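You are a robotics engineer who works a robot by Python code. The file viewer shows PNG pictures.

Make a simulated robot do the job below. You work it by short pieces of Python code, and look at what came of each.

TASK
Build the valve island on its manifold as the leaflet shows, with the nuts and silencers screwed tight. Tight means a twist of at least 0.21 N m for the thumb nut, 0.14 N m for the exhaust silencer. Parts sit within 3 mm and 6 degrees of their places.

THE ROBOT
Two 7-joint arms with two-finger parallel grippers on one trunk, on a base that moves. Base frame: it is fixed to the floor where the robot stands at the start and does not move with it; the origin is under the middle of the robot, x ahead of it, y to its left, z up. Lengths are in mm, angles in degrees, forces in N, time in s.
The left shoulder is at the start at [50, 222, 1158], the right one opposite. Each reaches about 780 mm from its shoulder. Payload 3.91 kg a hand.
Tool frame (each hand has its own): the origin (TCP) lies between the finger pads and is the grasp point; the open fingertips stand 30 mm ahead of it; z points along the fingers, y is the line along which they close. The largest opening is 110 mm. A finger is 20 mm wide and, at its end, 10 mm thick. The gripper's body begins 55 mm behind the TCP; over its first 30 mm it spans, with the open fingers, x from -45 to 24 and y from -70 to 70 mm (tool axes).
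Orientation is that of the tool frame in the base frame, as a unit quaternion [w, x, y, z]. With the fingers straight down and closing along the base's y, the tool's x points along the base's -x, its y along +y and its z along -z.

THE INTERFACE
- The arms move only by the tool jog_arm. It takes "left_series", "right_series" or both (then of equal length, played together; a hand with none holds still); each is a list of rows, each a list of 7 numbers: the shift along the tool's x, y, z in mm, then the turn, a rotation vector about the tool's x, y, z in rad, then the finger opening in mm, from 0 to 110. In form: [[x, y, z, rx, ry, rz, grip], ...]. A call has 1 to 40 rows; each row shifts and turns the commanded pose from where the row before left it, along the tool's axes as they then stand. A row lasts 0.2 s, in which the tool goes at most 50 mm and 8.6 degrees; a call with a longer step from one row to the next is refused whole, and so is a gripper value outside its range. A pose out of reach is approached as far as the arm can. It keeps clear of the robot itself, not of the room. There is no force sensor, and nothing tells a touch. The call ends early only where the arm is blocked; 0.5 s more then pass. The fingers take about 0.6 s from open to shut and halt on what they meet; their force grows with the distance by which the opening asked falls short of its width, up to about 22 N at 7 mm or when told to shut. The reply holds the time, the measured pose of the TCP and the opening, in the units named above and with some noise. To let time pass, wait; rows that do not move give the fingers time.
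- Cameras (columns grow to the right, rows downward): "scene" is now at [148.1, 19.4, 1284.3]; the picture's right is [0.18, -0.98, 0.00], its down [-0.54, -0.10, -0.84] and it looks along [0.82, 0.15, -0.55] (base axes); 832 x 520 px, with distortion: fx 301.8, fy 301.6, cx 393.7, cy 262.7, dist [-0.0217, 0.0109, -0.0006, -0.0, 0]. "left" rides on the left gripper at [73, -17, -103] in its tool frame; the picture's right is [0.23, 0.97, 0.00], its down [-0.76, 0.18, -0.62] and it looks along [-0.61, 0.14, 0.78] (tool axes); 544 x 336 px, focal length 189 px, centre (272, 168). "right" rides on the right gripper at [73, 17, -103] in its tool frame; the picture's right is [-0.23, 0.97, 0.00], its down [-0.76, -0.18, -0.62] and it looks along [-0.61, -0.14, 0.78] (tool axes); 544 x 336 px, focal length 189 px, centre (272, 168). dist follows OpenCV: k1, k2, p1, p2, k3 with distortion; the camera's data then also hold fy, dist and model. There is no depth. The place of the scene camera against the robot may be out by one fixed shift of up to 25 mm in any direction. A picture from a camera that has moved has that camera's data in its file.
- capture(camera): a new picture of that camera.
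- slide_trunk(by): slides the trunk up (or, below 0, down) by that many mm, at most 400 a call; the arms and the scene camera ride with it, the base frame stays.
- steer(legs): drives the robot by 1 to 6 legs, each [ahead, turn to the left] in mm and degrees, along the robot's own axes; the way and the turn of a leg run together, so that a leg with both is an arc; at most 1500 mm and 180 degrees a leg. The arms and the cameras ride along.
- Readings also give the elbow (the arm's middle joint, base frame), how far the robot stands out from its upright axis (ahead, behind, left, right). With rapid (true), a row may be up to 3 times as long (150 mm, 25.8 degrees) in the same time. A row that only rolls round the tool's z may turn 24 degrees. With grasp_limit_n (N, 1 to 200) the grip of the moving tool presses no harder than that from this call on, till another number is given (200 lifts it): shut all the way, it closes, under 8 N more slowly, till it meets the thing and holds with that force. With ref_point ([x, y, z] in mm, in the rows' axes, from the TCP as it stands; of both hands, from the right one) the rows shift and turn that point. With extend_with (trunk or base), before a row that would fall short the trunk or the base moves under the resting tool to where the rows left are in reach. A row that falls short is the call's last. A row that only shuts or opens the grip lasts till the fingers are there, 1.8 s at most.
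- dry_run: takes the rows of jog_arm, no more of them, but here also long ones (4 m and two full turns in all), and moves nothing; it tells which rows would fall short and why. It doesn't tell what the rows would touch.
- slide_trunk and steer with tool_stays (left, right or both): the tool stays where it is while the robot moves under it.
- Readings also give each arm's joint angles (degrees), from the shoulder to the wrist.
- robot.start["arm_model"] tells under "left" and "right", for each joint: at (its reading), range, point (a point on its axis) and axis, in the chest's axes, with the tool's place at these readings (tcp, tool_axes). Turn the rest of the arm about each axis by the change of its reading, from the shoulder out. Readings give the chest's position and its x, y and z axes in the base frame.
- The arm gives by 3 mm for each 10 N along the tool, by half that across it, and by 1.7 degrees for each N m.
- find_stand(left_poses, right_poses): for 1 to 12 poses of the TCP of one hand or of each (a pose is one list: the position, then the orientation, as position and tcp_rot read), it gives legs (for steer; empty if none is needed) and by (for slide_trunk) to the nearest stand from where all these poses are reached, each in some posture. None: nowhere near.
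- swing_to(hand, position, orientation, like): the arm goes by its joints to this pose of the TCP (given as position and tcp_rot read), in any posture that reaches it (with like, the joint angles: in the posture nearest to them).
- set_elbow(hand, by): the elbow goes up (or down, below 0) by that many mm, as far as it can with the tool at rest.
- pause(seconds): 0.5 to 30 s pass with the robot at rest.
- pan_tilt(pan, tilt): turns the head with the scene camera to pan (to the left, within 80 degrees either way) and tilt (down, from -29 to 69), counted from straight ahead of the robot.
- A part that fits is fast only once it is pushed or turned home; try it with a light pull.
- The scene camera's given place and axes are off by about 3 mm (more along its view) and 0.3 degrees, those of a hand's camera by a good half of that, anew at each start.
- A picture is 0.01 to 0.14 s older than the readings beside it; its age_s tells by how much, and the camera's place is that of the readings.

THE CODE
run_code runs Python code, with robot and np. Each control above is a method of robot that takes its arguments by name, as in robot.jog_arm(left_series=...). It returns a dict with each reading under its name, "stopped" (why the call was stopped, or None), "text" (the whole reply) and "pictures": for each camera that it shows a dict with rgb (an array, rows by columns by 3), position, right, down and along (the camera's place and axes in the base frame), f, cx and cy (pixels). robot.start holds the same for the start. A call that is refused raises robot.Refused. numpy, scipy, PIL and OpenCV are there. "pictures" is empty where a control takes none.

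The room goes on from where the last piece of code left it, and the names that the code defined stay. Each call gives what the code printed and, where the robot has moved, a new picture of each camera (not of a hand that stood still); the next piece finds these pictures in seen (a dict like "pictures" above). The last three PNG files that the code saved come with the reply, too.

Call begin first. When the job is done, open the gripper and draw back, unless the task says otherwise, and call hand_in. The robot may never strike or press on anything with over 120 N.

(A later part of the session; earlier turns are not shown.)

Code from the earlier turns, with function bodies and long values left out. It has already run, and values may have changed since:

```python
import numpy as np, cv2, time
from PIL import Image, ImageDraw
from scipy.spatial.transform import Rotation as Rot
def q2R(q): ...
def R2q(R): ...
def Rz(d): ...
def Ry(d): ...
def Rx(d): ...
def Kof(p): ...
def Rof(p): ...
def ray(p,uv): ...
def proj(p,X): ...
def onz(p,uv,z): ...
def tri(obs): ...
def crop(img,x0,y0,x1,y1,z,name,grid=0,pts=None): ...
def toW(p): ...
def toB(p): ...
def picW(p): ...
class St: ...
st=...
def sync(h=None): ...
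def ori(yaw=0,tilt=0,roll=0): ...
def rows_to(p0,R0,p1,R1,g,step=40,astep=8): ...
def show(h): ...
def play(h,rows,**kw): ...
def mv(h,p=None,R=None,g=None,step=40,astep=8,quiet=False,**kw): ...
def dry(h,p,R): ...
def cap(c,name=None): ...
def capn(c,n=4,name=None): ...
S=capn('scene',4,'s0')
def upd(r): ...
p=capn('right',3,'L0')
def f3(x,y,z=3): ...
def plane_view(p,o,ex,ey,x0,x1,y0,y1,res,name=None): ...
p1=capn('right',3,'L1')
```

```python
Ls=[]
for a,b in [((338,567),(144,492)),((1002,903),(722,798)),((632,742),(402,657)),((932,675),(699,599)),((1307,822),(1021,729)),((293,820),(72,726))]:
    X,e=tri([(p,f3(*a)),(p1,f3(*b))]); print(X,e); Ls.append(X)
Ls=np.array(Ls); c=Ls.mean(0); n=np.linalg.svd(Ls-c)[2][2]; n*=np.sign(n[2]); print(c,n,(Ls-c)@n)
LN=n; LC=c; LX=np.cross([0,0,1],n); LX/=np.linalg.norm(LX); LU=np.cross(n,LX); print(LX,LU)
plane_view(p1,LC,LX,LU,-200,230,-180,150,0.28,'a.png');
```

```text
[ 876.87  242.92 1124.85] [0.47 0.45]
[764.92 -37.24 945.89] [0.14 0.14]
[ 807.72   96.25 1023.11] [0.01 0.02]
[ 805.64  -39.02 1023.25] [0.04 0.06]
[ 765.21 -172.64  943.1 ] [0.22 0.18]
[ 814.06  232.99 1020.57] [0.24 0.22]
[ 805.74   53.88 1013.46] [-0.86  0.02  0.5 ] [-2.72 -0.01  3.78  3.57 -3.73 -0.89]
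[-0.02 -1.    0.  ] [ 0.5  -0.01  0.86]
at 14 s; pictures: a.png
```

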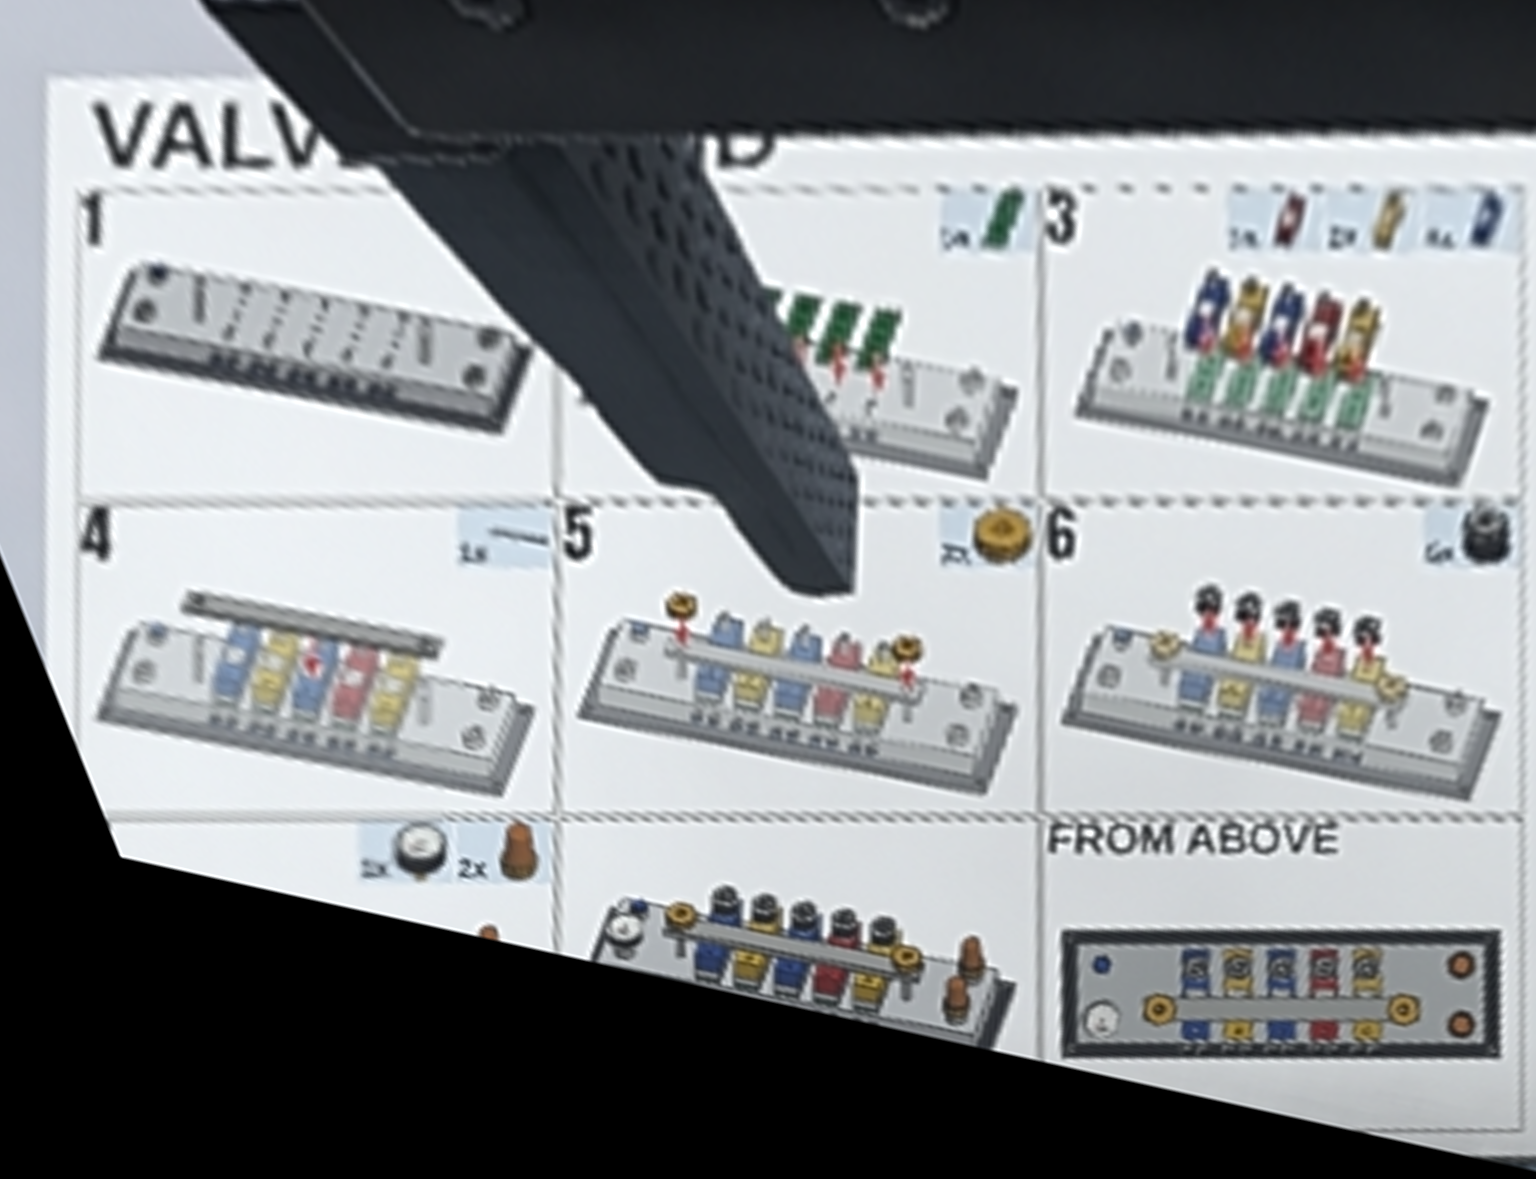

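```python
ims=[]
for y in (-115,20,150):
    mv('right',[715,y,1000],ori(0,50),step=30) if y<100 else mv('right',[690,y-30,1010],ori(10,50),step=30)
    q=capn('right',3,'L%d'%y)
    x=-(y+17-54)
    ims.append(plane_view(q,LC,LX,LU,x-85,x+85,-175,-70,0.12))
for i,n in enumerate('abc'): Image.fromarray(ims[i]).save(n+'.png')
```

```text
right pos [ 714.45 -114.8   999.1 ] err [-0.55  0.2  -0.9 ] rerr [-0.23 -0.24  0.3 ] w 110.3 j [  89.4   16.6  -97.    57.3 -127.8   49.5 -121.8] t 14.9
right pos [715.29  19.63 998.5 ] err [ 0.29 -0.37 -1.5 ] rerr [-0.27 -0.08  0.14] w 110.3 j [  87.8   -9.9  -96.4   30.1 -126.    50.3 -123.6] t 16.4
right pos [ 692.48  102.   1008.2 ] err [  2.48 -18.    -1.8 ] rerr [-0.32  0.15 -1.39] w 110.3 j [  87.3  -24.7  -92.9   12.7 -120.1   45.8 -137.5] t 17.6
at 18 s; pictures: scene, right, a.png, b.png, c.png
```

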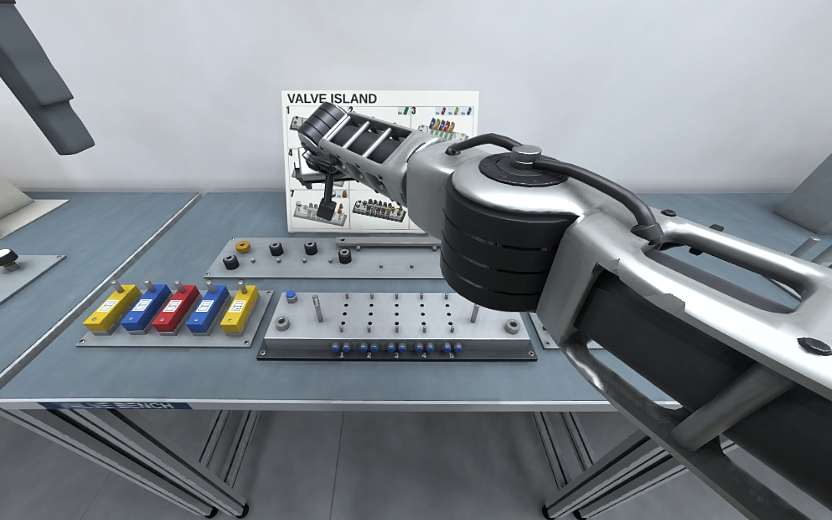

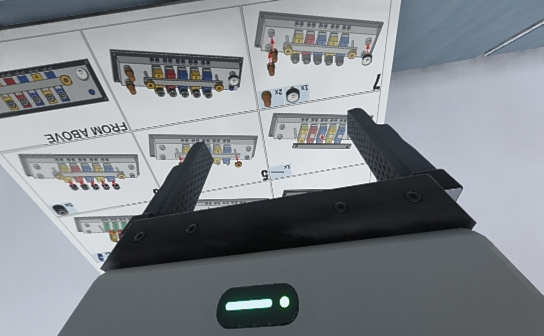

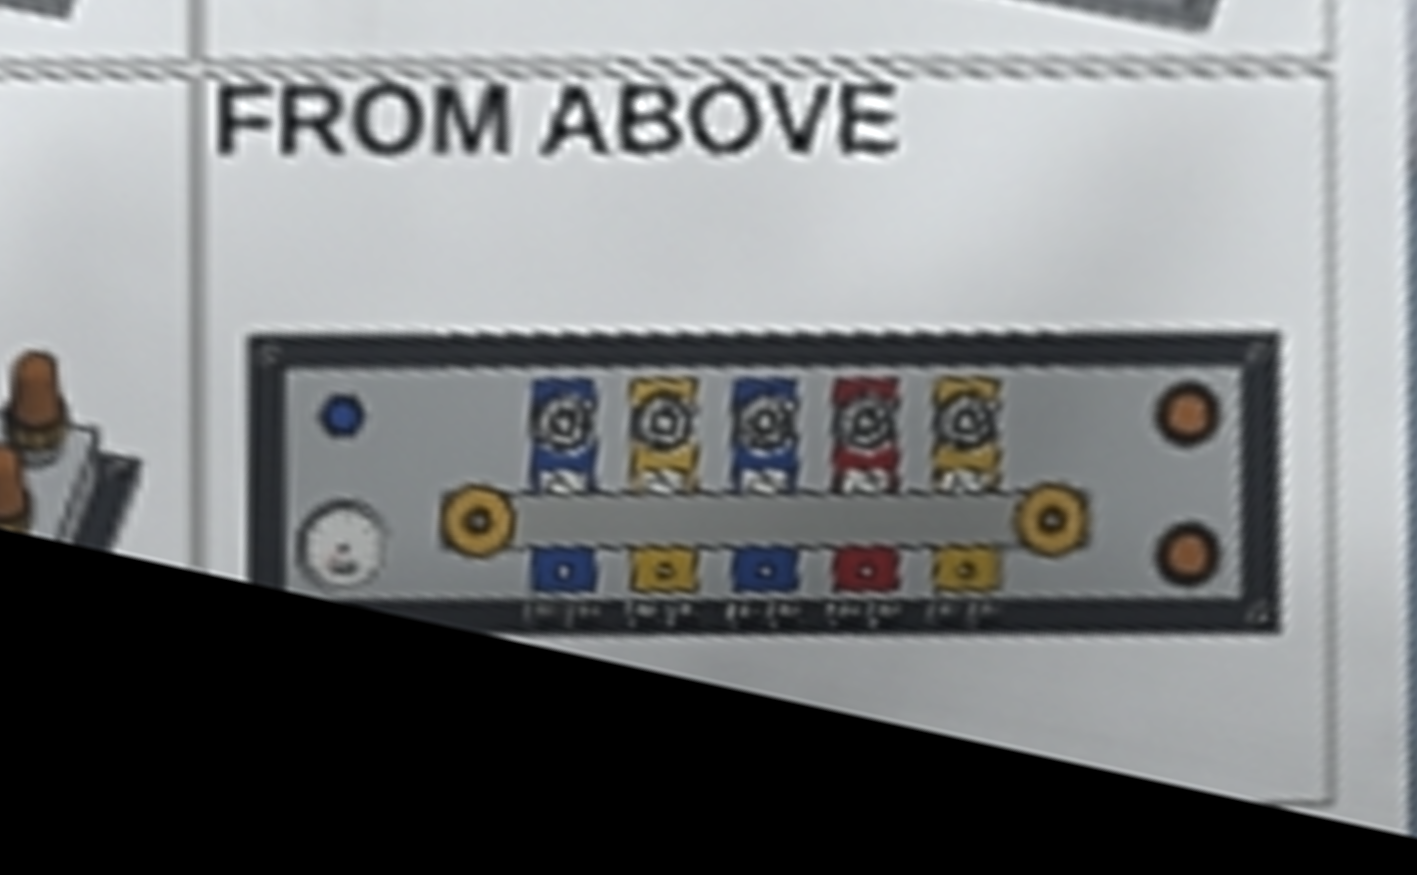

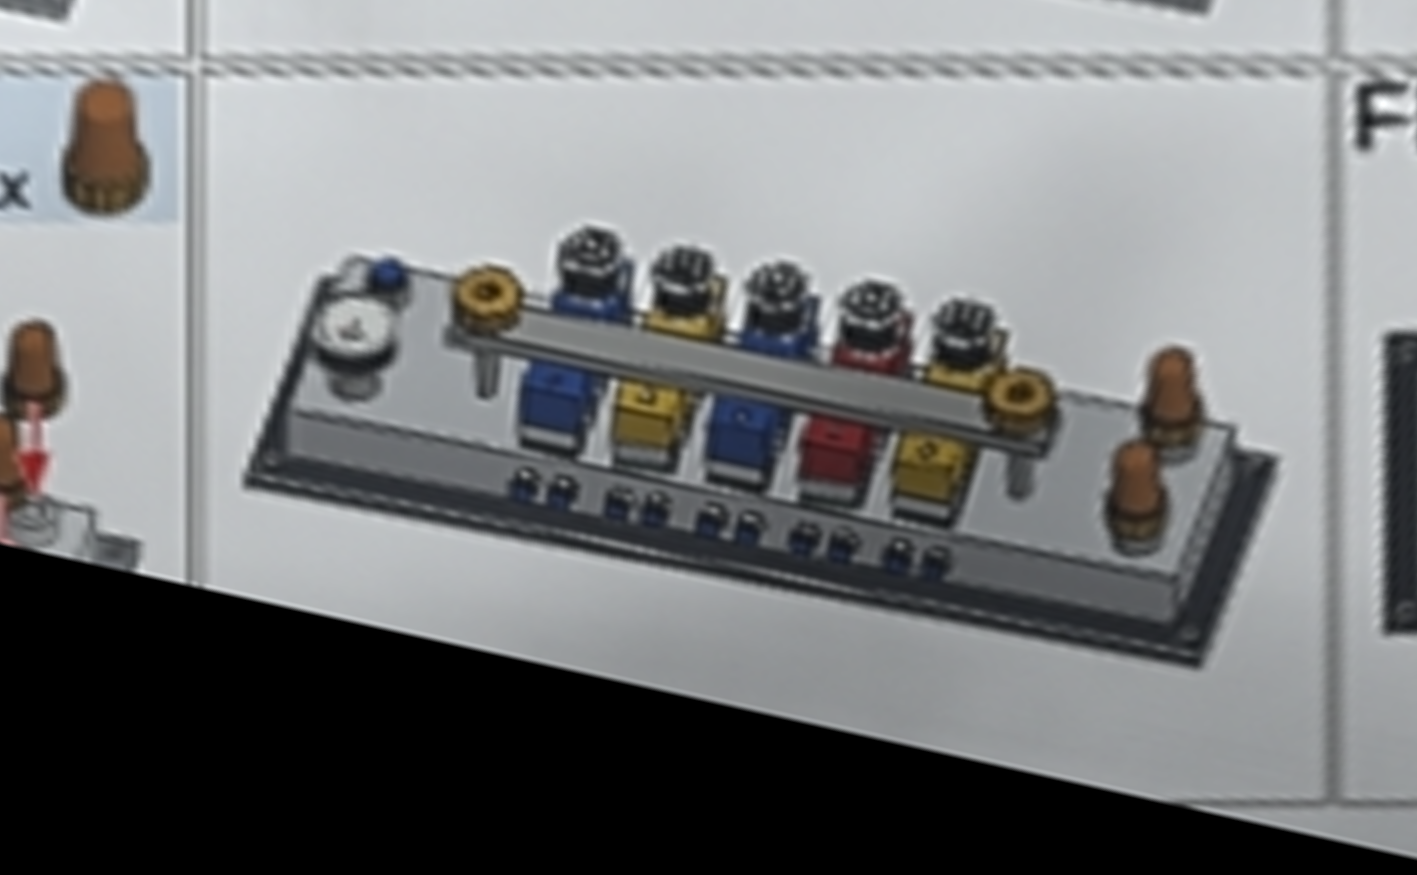

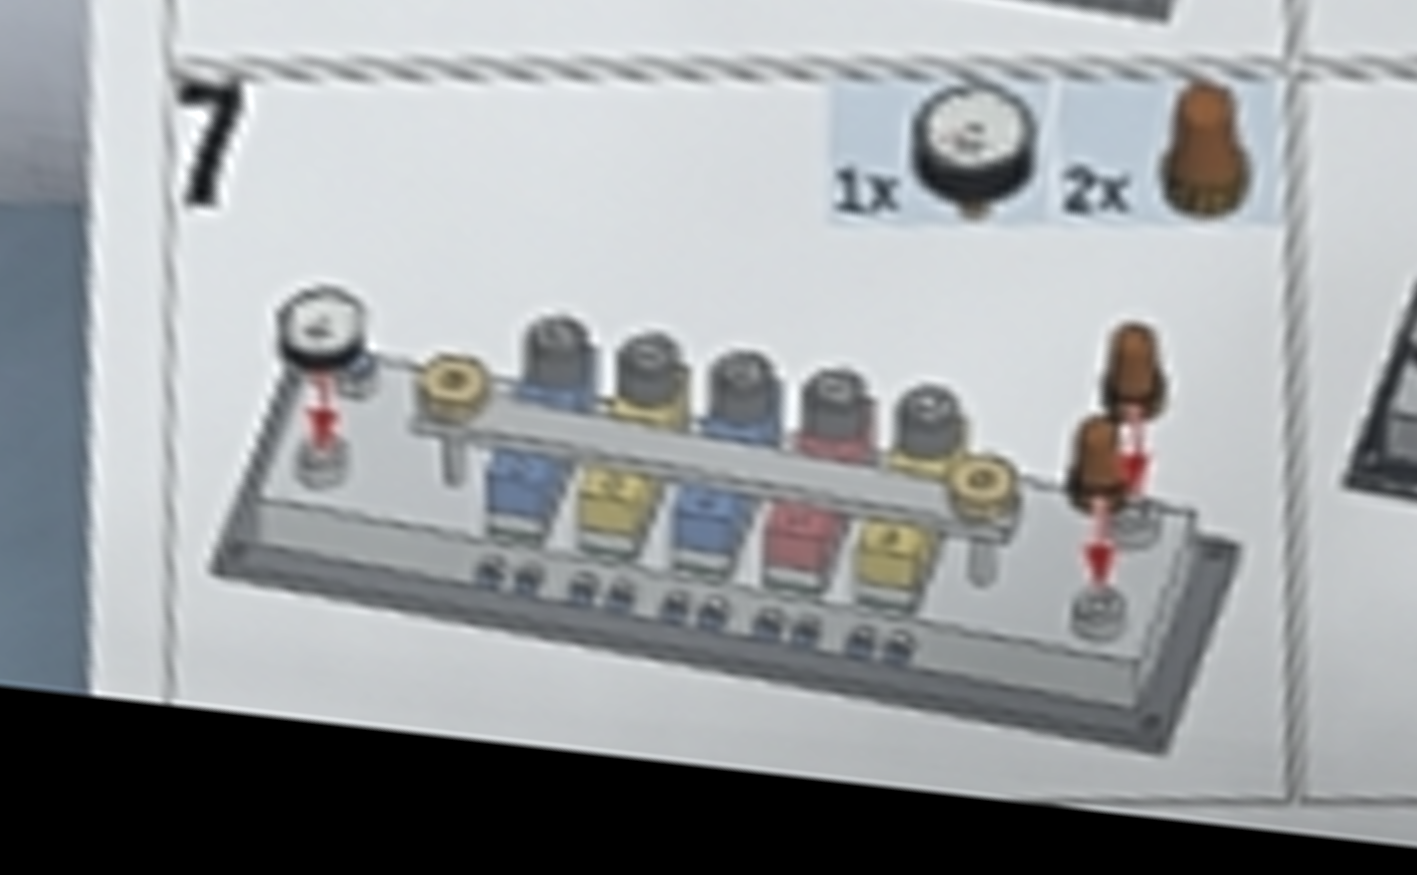

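```python
print(st.last['text']); print([k for k in st.last.keys()])
sync('right')
mv('right',[600,0,1080],ori(0,40),step=30)
print(st.last['text'])
```

```text
t: 17.6
left_position: [494.3, 326.3, 1210.6]
left_tcp_rot: [0.0, -0.149, 0.989, 0.0]
left_grip_width: 110.0
left_joint angles: [-15.8, 131.7, 42.5, 104.1, 134.1, -96.8, 38.6]
left_elbow: [226.2, 417.2, 1353.4]
right_position: [872.4, 264.0, 1008.2]
right_tcp_rot: [0.411, -0.202, 0.884, 0.091]
right_grip_width: 110.3
right_joint angles: [87.3, -24.7, -92.9, 12.7, -120.1, 45.8, -137.5]
right_elbow: [558.3, -20.2, 1141.9]
right hand out of reach, approached as far as the arm can: row 4 (row 4: joint 2 at its end (1 is at the shoulder); short by 18.0 mm and 2.0 degrees)
right joints allow a turn about the tool's z of: [310.0, -30.0]
trunk travel left (down, up): [-400.0, 82.0]
robot x, y, heading: [240.5, -35.6, 17.3]
stands out: [734.0, 293.0, 510.0, 293.0]
chest position: [236.8, -36.2, 1157.7]
chest axes: [[0.9559, 0.2936, -0.0002], [-0.2936, 0.9559, 0.0003], [0.0002, -0.0002, 1.0]]
head pan, tilt: [0.1, 39.9]
['stopped', 'text', 't', 'left_position', 'left_tcp_rot', 'left_grip_width', 'left_joint angles', 'left_elbow', 'right_position', 'right_tcp_rot', 'right_grip_width', 'right_joint angles', 'right_elbow', 'right hand out of reach, approached as far as the arm can', "right joints allow a turn about the tool's z of", 'trunk travel left (down, up)', 'robot x, y, heading', 'stands out', 'chest position', 'chest axes', 'head pan, tilt', 'pictures']
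right pos [ 599.69    0.28 1078.8 ] err [-0.31  0.28 -1.2 ] rerr [ 0.39 -0.41 -0.06] w 110.3 j [  97.1   10.4  -88.3   75.9 -121.    78.2 -111.4] t 19.4
t: 19.4
left_position: [494.0, 326.7, 1210.5]
left_tcp_rot: [0.0, -0.15, 0.989, 0.0]
left_grip_width: 110.0
left_joint angles: [-15.8, 131.5, 42.2, 104.7, 133.8, -96.3, 38.7]
left_elbow: [224.7, 416.5, 1358.5]
right_position: [813.4, 139.6, 1078.8]
right_tcp_rot: [0.341, -0.137, 0.928, 0.054]
right_grip_width: 110.3
right_joint angles: [97.1, 10.4, -88.3, 75.9, -121.0, 78.2, -111.4]
right_elbow: [641.4, -178.5, 1199.9]
right joints allow a turn about the tool's z of: [310.0, -60.0]
trunk travel left (down, up): [-400.0, 82.0]
robot x, y, heading: [240.5, -35.6, 17.3]
stands out: [630.0, 293.0, 511.0, 316.0]
chest position: [237.1, -35.9, 1160.0]
chest axes: [[0.9559, 0.2937, -0.0001], [-0.2937, 0.9559, -0.0001], [0.0001, 0.0001, 1.0]]
head pan, tilt: [0.1, 39.9]
at 19 s; pictures: scene, right
```

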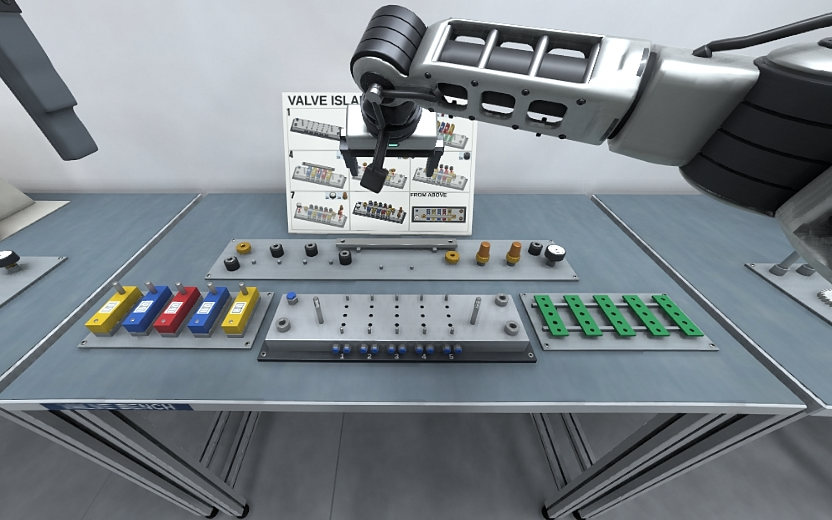

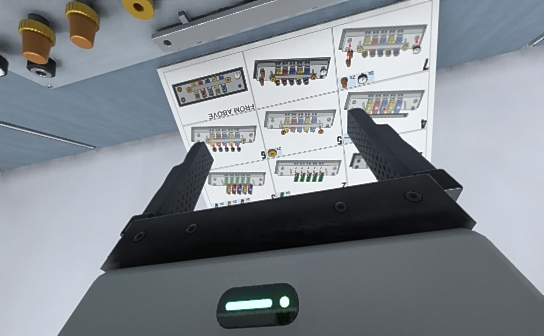

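```python
def play(h,rows,**kw):
    r=None
    for i in range(0,len(rows),40):
        r=upd(robot.jog_arm(**{h+'_series':rows[i:i+40]},**kw))
        bad=[k for k in r if 'reach' in k or 'short' in k or 'block' in k]
        if r.get('stopped') or bad:
            print([(k,r[k]) for k in bad]); 
            if r.get('stopped'): print(r['text'])
            return r,False
    return r,True
st.log=[]
def look(h,name=None,n=3):
    p=capn(h,n,name); p['cmd']=(st.cmd[h][0].copy(),st.cmd[h][1].copy()); p['h']=h; st.log.append(p)
    c,Rc=p['cmd']
    print(name,'cam-meas',p['R'].T@(p['position']-p['tcp']),'cam-cmd',Rc.T@(p['position']-c))
    return p
def big(p,name,z=3): Image.fromarray(p['rgb'][::-1,::-1]).resize((544*z,336*z),Image.BICUBIC).save(name)
mv('right',[560,-20,1060],ori(0,0),step=30); look('right','t1')
mv('right',[560,-170,1060],ori(0,0),step=30); look('right','t2')
mv('right',[420,-330,1040],ori(0,0),step=30); look('right','g1')
mv('right',[420,-170,1040],ori(0,0),step=30); look('right','m1')
mv('right',[420,-20,1040],ori(0,0),step=30); look('right','m2')
big(st.pics['t2'],'a.png');big(st.pics['g1'],'b.png');big(st.pics['m2'],'c.png')
```

```text
right pos [ 558.87  -18.3  1058.3 ] err [-1.13  1.7  -1.7 ] rerr [ 0.32 -0.16 -0.2 ] w 110.3 j [  96.     1.   -81.    45.4  -92.   100.3 -135.1] t 20.9
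t1 cam-meas [  71.23   16.95 -103.11] cam-cmd [  72.59   18.32 -101.3 ]
right pos [ 557.84 -171.8  1057.4 ] err [-2.16 -1.8  -2.6 ] rerr [ 0.4  -0.41 -0.2 ] w 110.3 j [  94.7   25.4  -80.4   63.4  -91.4  101.8 -141.6] t 22.4
t2 cam-meas [  70.69   18.11 -103.48] cam-cmd [  73.52   15.83 -100.5 ]
right pos [ 417.79 -328.92 1034.9 ] err [-2.21  1.08 -5.1 ] rerr [ 0.39 -0.52 -0.2 ] w 110.3 j [  89.    67.   -76.5  104.6  -87.2  101.8 -141.8] t 24.4
g1 cam-meas [  70.52   18.3  -103.92] cam-cmd [ 73.61  18.93 -98.3 ]
right pos [ 418.58 -170.01 1036.8 ] err [-1.42 -0.01 -3.2 ] rerr [ 0.19 -0.26 -0.2 ] w 110.3 j [  91.9   44.1  -78.8  107.   -85.2  101.3 -116.2] t 26.4
m1 cam-meas [  72.19   17.47 -101.87] cam-cmd [ 74.01  17.37 -98.4 ]
right pos [ 419.5   -18.25 1039.5 ] err [-0.5   1.75 -0.5 ] rerr [ 0.18 -0.37 -0.32] w 110.3 j [  93.2   17.3  -80.2   94.1  -86.5  100.3 -102.3] t 27.8
m2 cam-meas [  71.86   17.14 -101.72] cam-cmd [  72.93   18.98 -100.8 ]
at 28 s; pictures: scene, right, a.png, b.png, c.png
```

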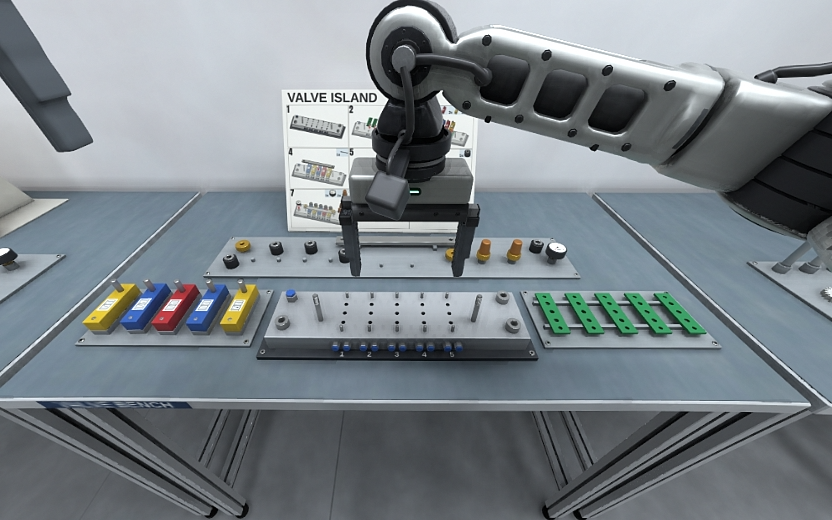

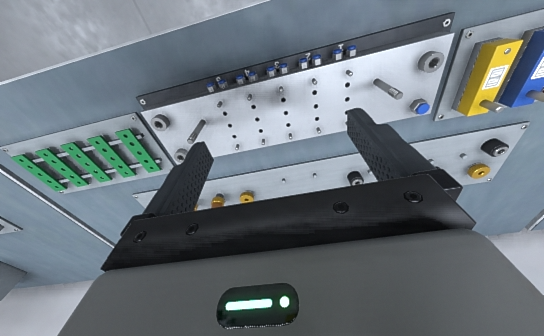

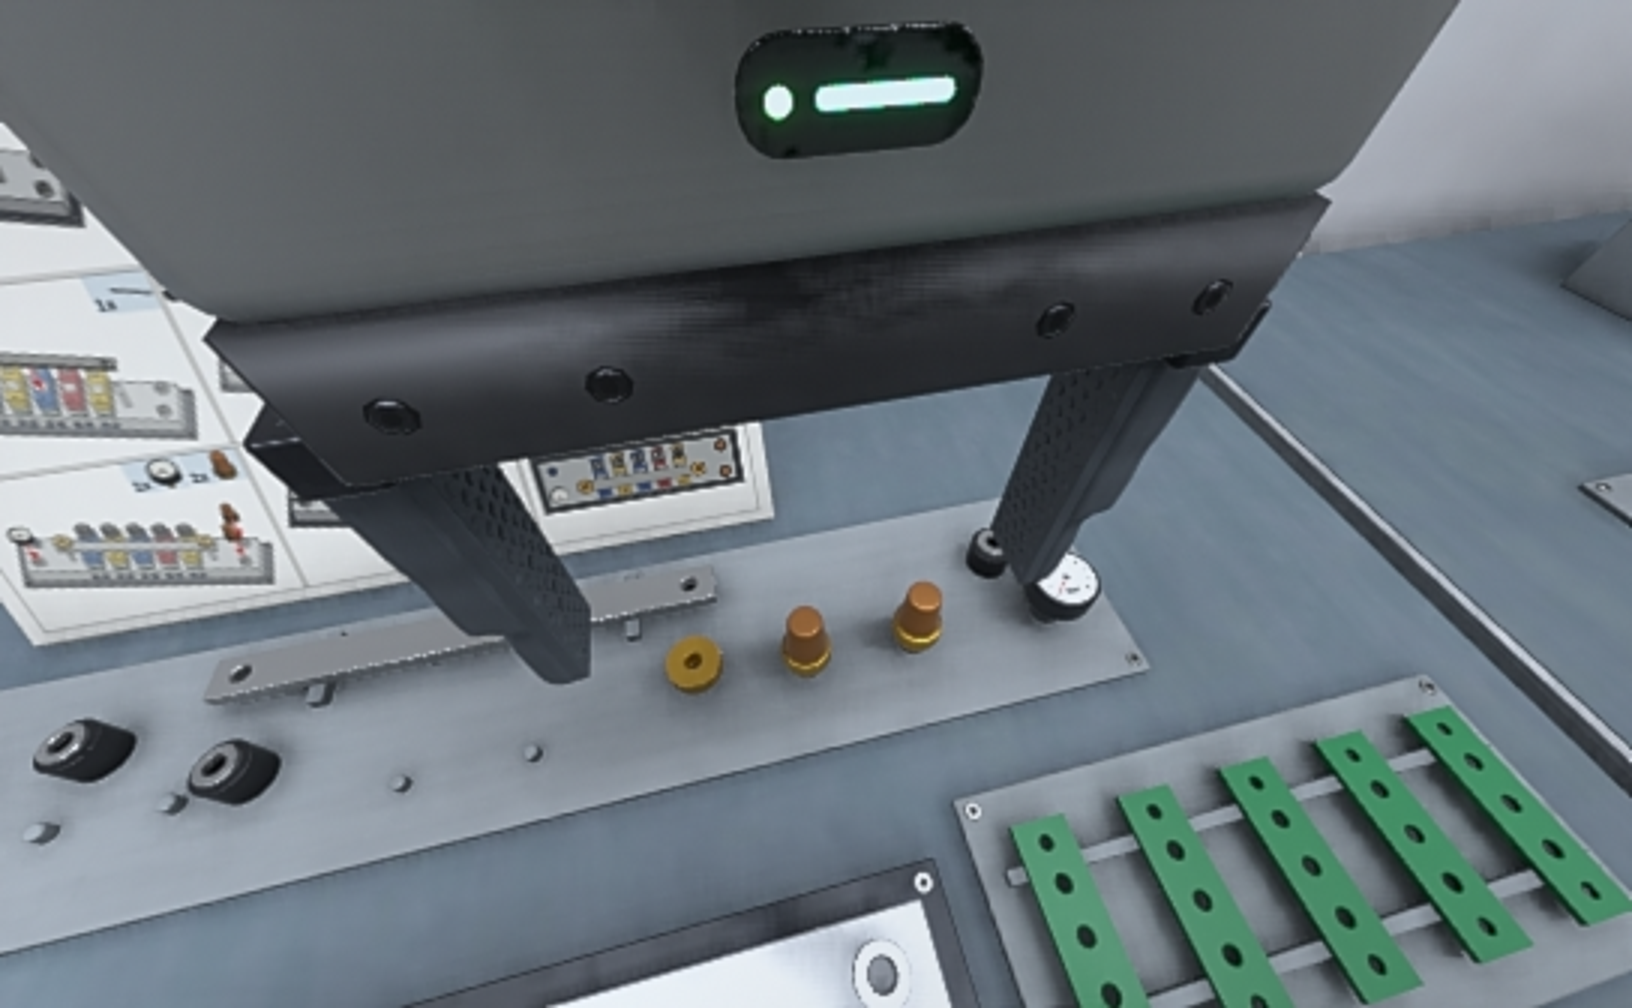

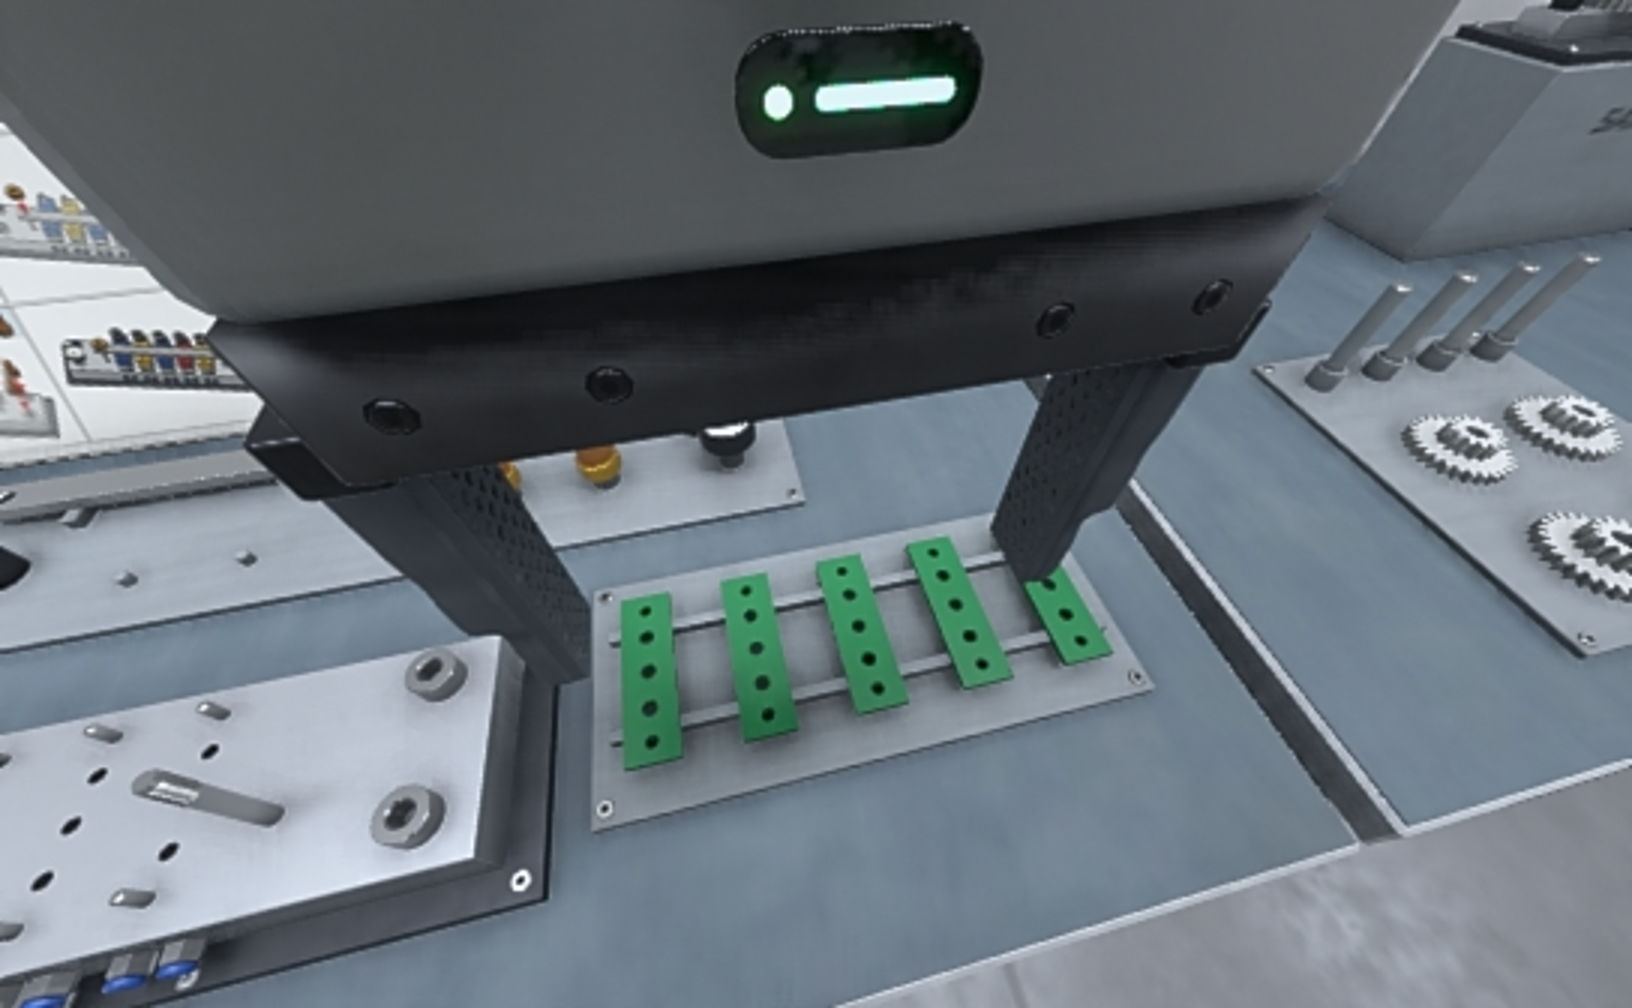

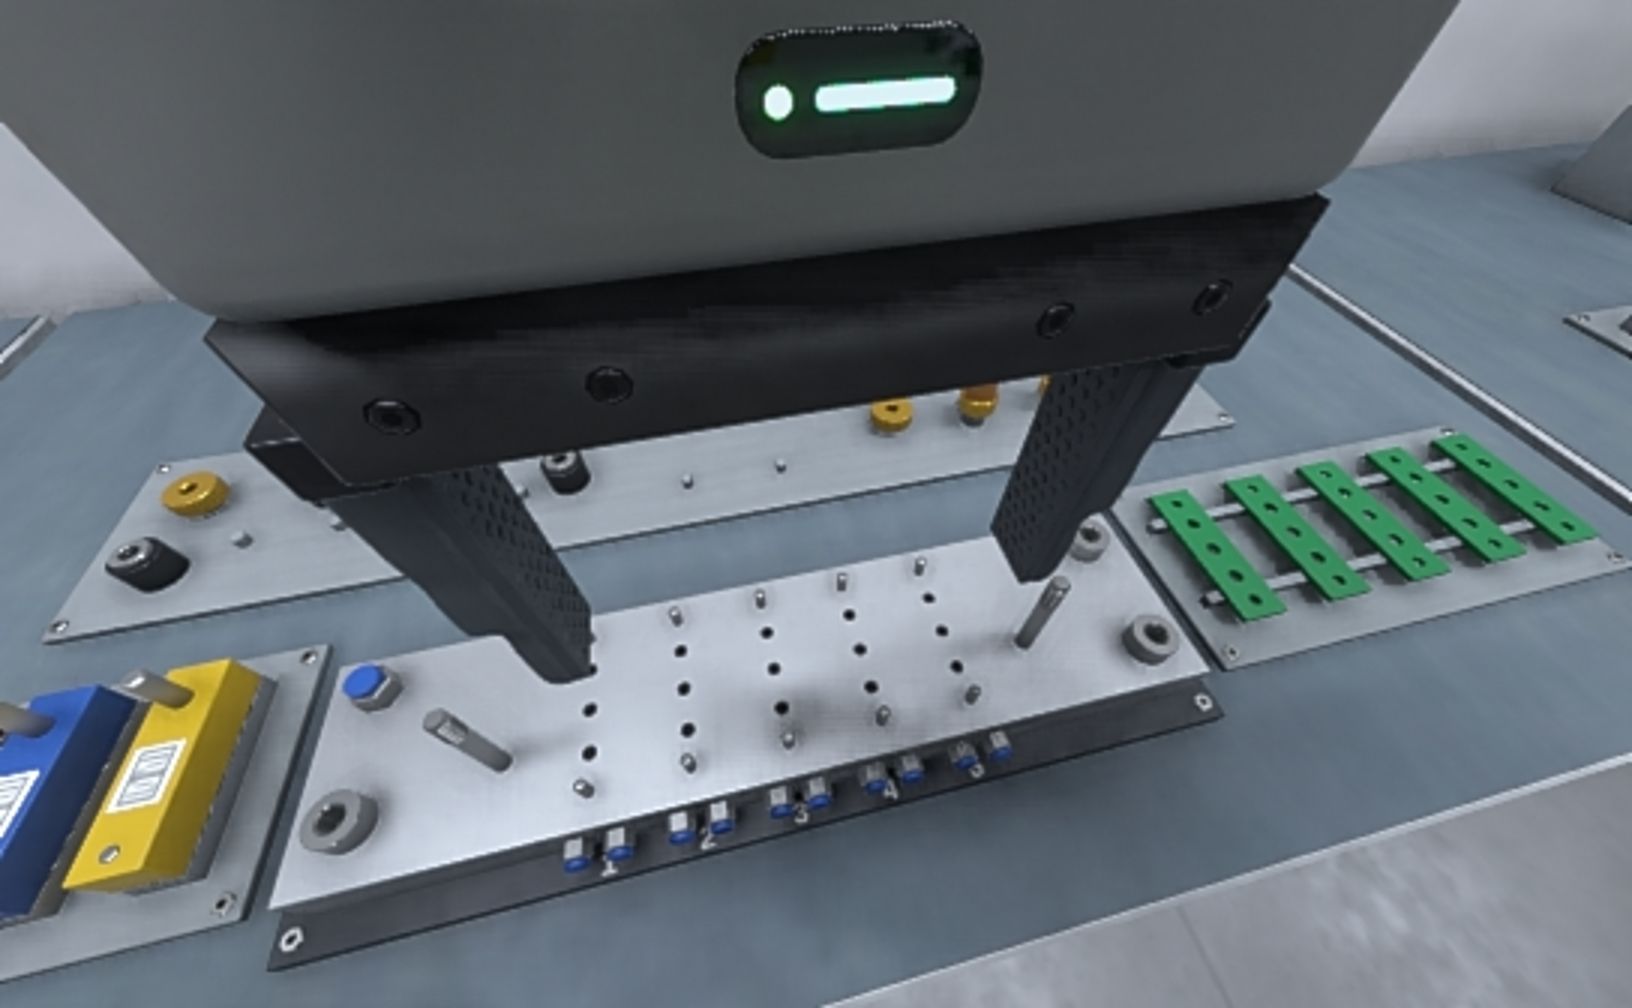

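```python
def rd(h):
    p=cap(h); c,Rc=st.cmd[h]
    print('  t',st.last['t'],'meas-cmd',st.meas[h][0]-c,'cam-cmd',p['position']-c,'chest',toW(st.last['chest position']), np.degrees(Rot.from_matrix(st.meas[h][1]@Rc.T).as_rotvec()))
    return p
rd('right')
for i in range(3):
    upd(robot.pause(seconds=1)); rd('right')
print('zero rows')
for i in range(3):
    mv('right',quiet=True); rd('right')
print('small steps')
for d in ([1,0,0],[1,0,0],[-2,0,0],[0,1,0],[0,-1,0],[0,0,-1],[0,0,1],[0,0,-20],[0,0,20]):
    mv('right',st.cmd['right'][0]+d,quiet=True); print(d,end=''); rd('right')
```

```text
t 27.8 meas-cmd [-0.5   1.75 -0.5 ] cam-cmd [-72.93  18.98 100.8 ] chest [  -3.71    0.51 1154.4 ] [ 0.18 -0.37 -0.32]
  t 28.8 meas-cmd [-0.56  1.25 -0.5 ] cam-cmd [-73.92  17.82 102.2 ] chest [  -3.68    0.6  1154.4 ] [ 0.18 -0.37 -0.2 ]
  t 29.8 meas-cmd [-0.56  1.25 -0.5 ] cam-cmd [-73.82  17.79 102.2 ] chest [  -3.68    0.6  1154.4 ] [ 0.18 -0.37 -0.2 ]
  t 30.8 meas-cmd [-0.53  1.34 -0.5 ] cam-cmd [-73.92  17.82 102.2 ] chest [  -3.68    0.6  1154.4 ] [ 0.18 -0.37 -0.2 ]
zero rows
  t 31.0 meas-cmd [-0.53  1.34 -0.5 ] cam-cmd [-73.92  17.82 102.2 ] chest [  -3.68    0.6  1154.4 ] [ 0.18 -0.37 -0.2 ]
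  t 31.3 meas-cmd [-0.53  1.34 -0.5 ] cam-cmd [-73.92  17.82 102.2 ] chest [  -3.68    0.6  1154.4 ] [ 0.18 -0.37 -0.2 ]
  t 31.6 meas-cmd [-0.53  1.34 -0.5 ] cam-cmd [-73.92  17.82 102.2 ] chest [  -3.68    0.6  1154.4 ] [ 0.18 -0.37 -0.2 ]
small steps
[1, 0, 0]  t 32.1 meas-cmd [-1.24  0.21 -1.4 ] cam-cmd [-73.54  19.59 100.9 ] chest [  -3.68    0.6  1154.4 ] [ 0.18 -0.37 -0.2 ]
[1, 0, 0]  t 32.5 meas-cmd [-0.88  1.26 -1.9 ] cam-cmd [-72.78  17.8  100.5 ] chest [  -3.68    0.6  1154.4 ] [ 0.18 -0.37 -0.2 ]
[-2, 0, 0]  t 33.1 meas-cmd [-0.4   1.41 -2.1 ] cam-cmd [-71.93  19.2  101.5 ] chest [  -3.68    0.6  1154.4 ] [ 0.18 -0.37 -0.2 ]
[0, 1, 0]  t 33.4 meas-cmd [-0.43  0.31 -2.1 ] cam-cmd [-71.95  18.1  101.5 ] chest [  -3.68    0.6  1154.4 ] [ 0.18 -0.37 -0.2 ]
[0, -1, 0]  t 33.7 meas-cmd [-0.33  1.28 -2.1 ] cam-cmd [-71.86  19.07 101.5 ] chest [  -3.68    0.6  1154.4 ] [ 0.18 -0.37 -0.2 ]
[0, 0, -1]  t 34.1 meas-cmd [-0.22  1.67 -1.2 ] cam-cmd [-72.49  19.06 101.8 ] chest [  -3.68    0.6  1154.4 ] [ 0.18 -0.37 -0.2 ]
[0, 0, 1]  t 34.6 meas-cmd [-0.03 -0.8  -1.6 ] cam-cmd [-72.73  17.25  99.9 ] chest [  -3.68    0.6  1154.4 ] [ 0.18 -0.37 -0.2 ]
[0, 0, -20]  t 35.3 meas-cmd [-0.24  1.25 -1.9 ] cam-cmd [-73.18  18.85 100.9 ] chest [  -3.78    0.63 1154.4 ] [ 0.18 -0.37 -0.2 ]
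[0, 0, 20]  t 35.9 meas-cmd [ 1.07  0.75 -1.7 ] cam-cmd [-72.66  18.17 100.1 ] chest [  -3.75    0.73 1154.4 ] [ 0.18 -0.37 -0.2 ]
at 36 s; pictures: scene
```

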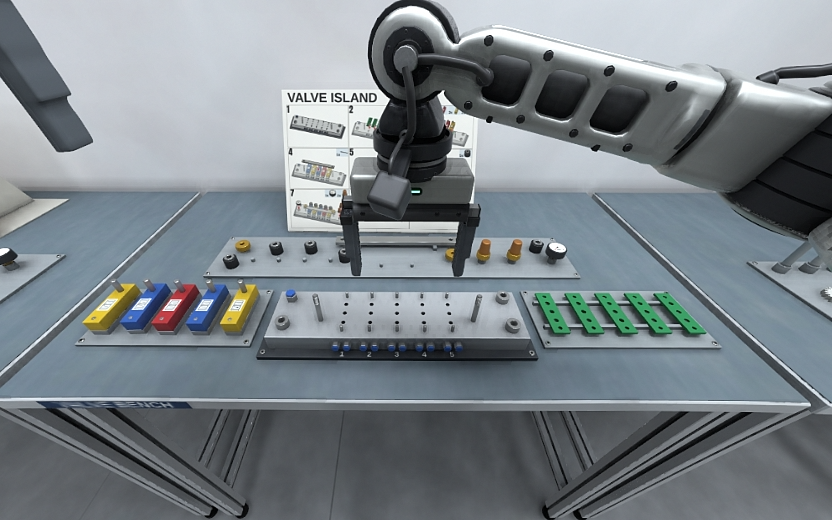

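```python
pp=st.pics
for n,obs in dict(h5f=[('g1',(168,851)),('m2',(957,666))],h5b=[('g1',(210,751)),('m2',(929,598))],scrFR=[('g1',(520,881)),('m2',(1204,702))],
   g1f=[('g1',(652,742)),('m2',(1255,599))],g1b=[('g1',(645,611)),('m2',(1177,503)),('t2',(1047,842))],g4b=[('g1',(933,553)),('m2',(1395,458)),('t2',(1354,755))],
   gscr=[('g1',(605,597)),('t2',(973,811))],stud=[('g1',(146,782)),('m2',(1061,583))],nutR=[('t2',(694,660)),('m2',(892,410))],tscr=[('t2',(1134,659)),('m2',(1224,417)),('g1',(793,493))],
   ).items():
    print(n,*tri([(pp[k],f3(*uv)) for k,uv in obs]))
big(pp['m1'],'a.png'); big(pp['t1'],'b.png')
```

```text
h5f [431.7  -86.02 897.12] [0.2  0.15]
h5b [467.37 -86.2  896.8 ] [0.34 0.27]
scrFR [ 396.91 -202.2   870.93] [0.25 0.19]
g1f [ 435.89 -257.37  878.15] [0.06 0.08]
g1b [ 501.92 -258.12  878.28] [0.44 0.26 0.72]
g4b [ 501.16 -413.61  878.53] [0.54 0.43 0.84]
gscr [ 521.5  -235.26  868.53] [0.34 0.39]
stud [ 435.49 -119.8   949.54] [0.21 0.15]
nutR [ 620.13 -119.75  877.23] [0.3  0.22]
tscr [ 569.85 -349.52  866.74] [0.54 0.38 0.29]
at 36 s; pictures: a.png, b.png
```

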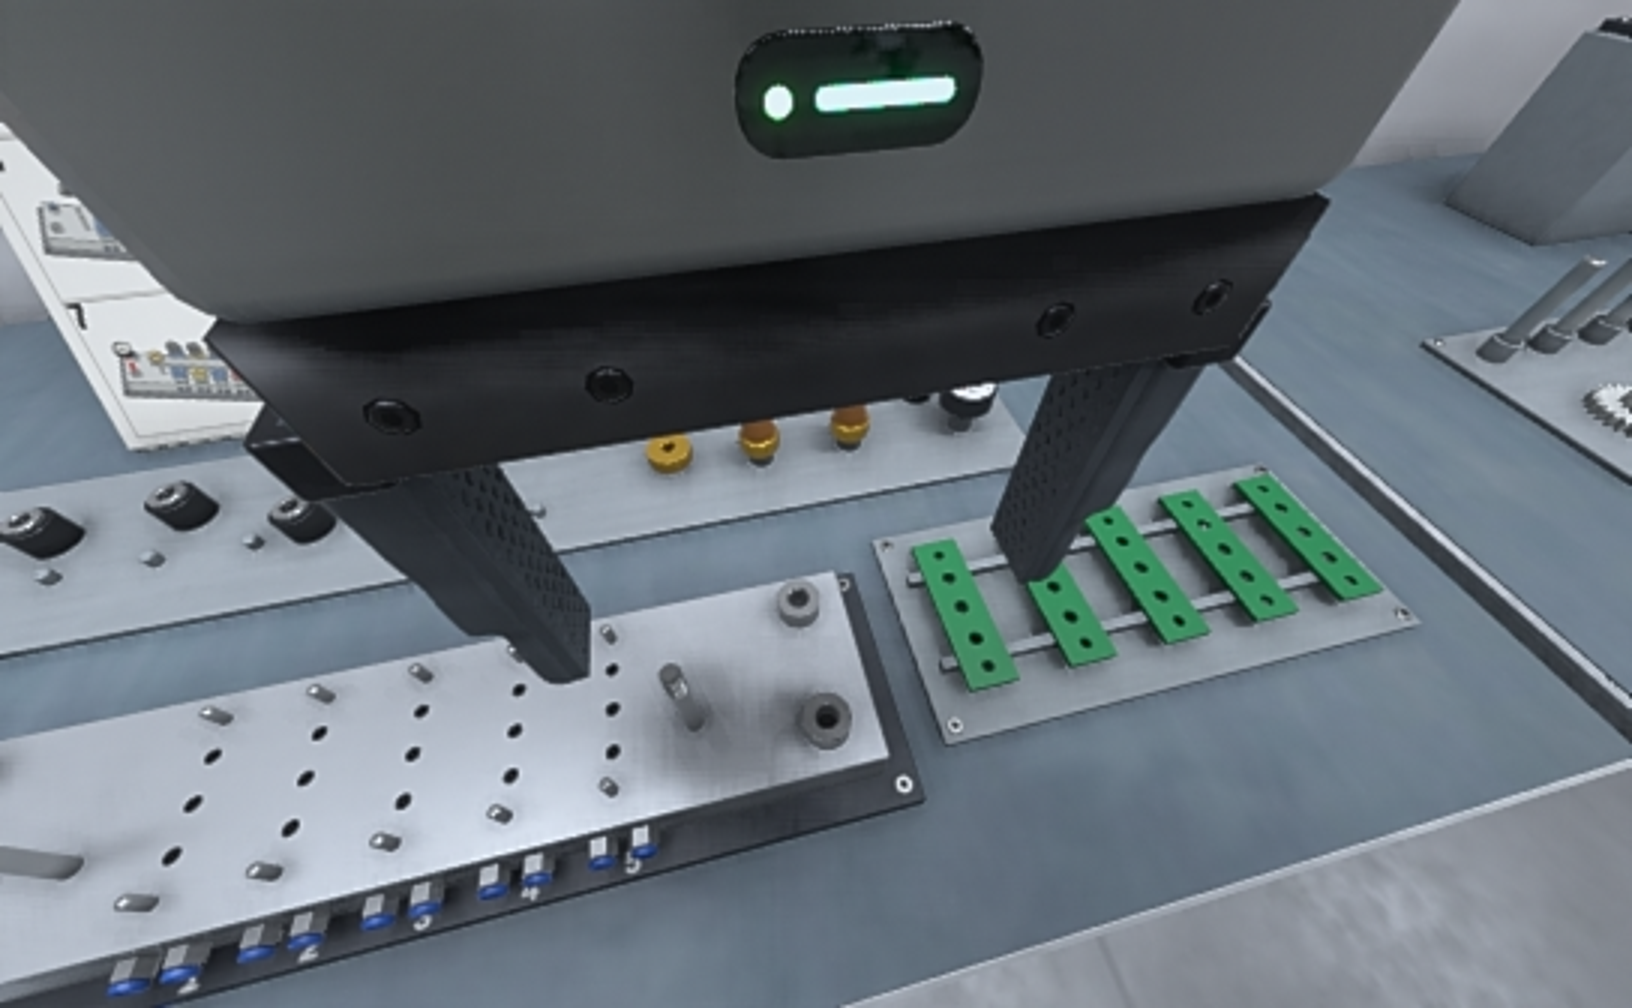

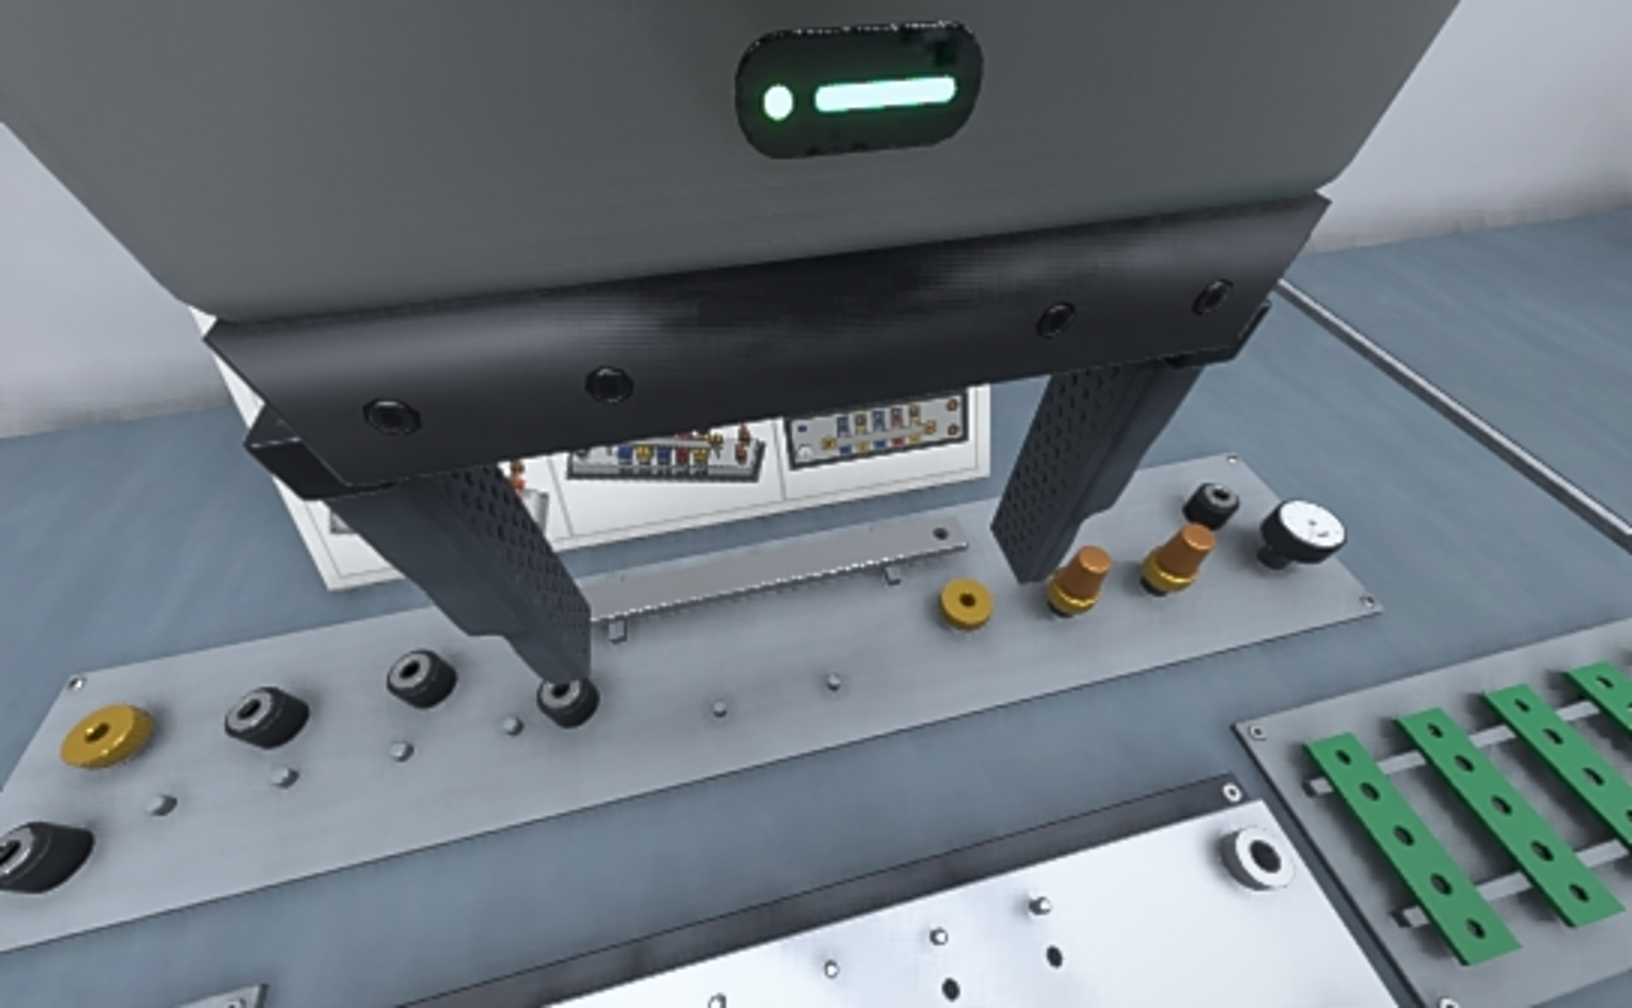

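```python
def top(p,z,x0,x1,y0,y1,res=0.25,name=None,grid=10,pts=None):
    # picture: up = +x, right = -y
    im=plane_view(p,[0,0,z],[0,-1,0],[1,0,0],-y1,-y0,x0,x1,res)
    if name:
        I=Image.fromarray(im); d=ImageDraw.Draw(I)
        if grid:
            for y in np.arange(np.ceil(y0/grid)*grid,y1,grid):
                X=(y1-y)/res; d.line([X,0,X,8],fill=(255,255,0)); d.text((X+2,8),'%d'%y,fill=(255,255,0))
            for x in np.arange(np.ceil(x0/grid)*grid,x1,grid):
                Y=(x1-x)/res; d.line([0,Y,8,Y],fill=(255,255,0)); d.text((10,Y-4),'%d'%x,fill=(255,255,0))
        if pts is not None:
            for q in np.array(pts,float).reshape(-1,np.array(pts).shape[-1]):
                X=(y1-q[1])/res;Y=(x1-q[0])/res
                d.line([X-5,Y,X+5,Y],fill=(255,0,255));d.line([X,Y-5,X,Y+5],fill=(255,0,255))
        if isinstance(name,str): I.save(name)
        return I
    return im
def settle(h,t=0.5):
    upd(robot.pause(seconds=t))
k=0
for pos,yaw in [((450,-10,1005),0),((450,-10,1005),35),((450,-10,1005),70),((450,-10,1005),-35),((450,-10,1005),-70),((450,-10,1005),-100),((480,-60,995),0),((480,30,995),0),((430,-30,995),0)]:
    mv('right',pos,ori(yaw),step=25,quiet=True); settle('right'); look('right','c%d'%k); k+=1
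top(pp['c0'],897,380,540,-220,200,0.28,'a.png'); top(pp['c6'],897,380,540,-220,200,0.28,'b.png')
```

```text
c0 cam-meas [  71.82   17.52 -103.08] cam-cmd [  72.86   17.04 -100.5 ]
c1 cam-meas [  72.21   16.88 -103.69] cam-cmd [  73.39   15.96 -101.4 ]
[('right hand out of reach, approached as far as the arm can', 'row 5 (row 5: joint 7 at its end (1 is at the shoulder); short by 0.0 mm and 6.0 degrees)')]
right pos [ 448.98   -9.69 1002.8 ] err [-1.02  0.31 -2.2 ] rerr [ 0.1   0.05 -5.92] w 110.3 j [  90.2   14.3  -83.1   85.9  -90.4   96.8 -172.3] t 40.2
Traceback (most recent call last):
  File "code20", line 23, in <module>
    mv('right',pos,ori(yaw),step=25,quiet=True); settle('right'); look('right','c%d'%k); k+=1
    ~~^^^^^^^^^^^^^^^^^^^^^^^^^^^^^^^^^^^^^^^^^
RuntimeError: stopped
at 40 s; pictures: scene, right
```

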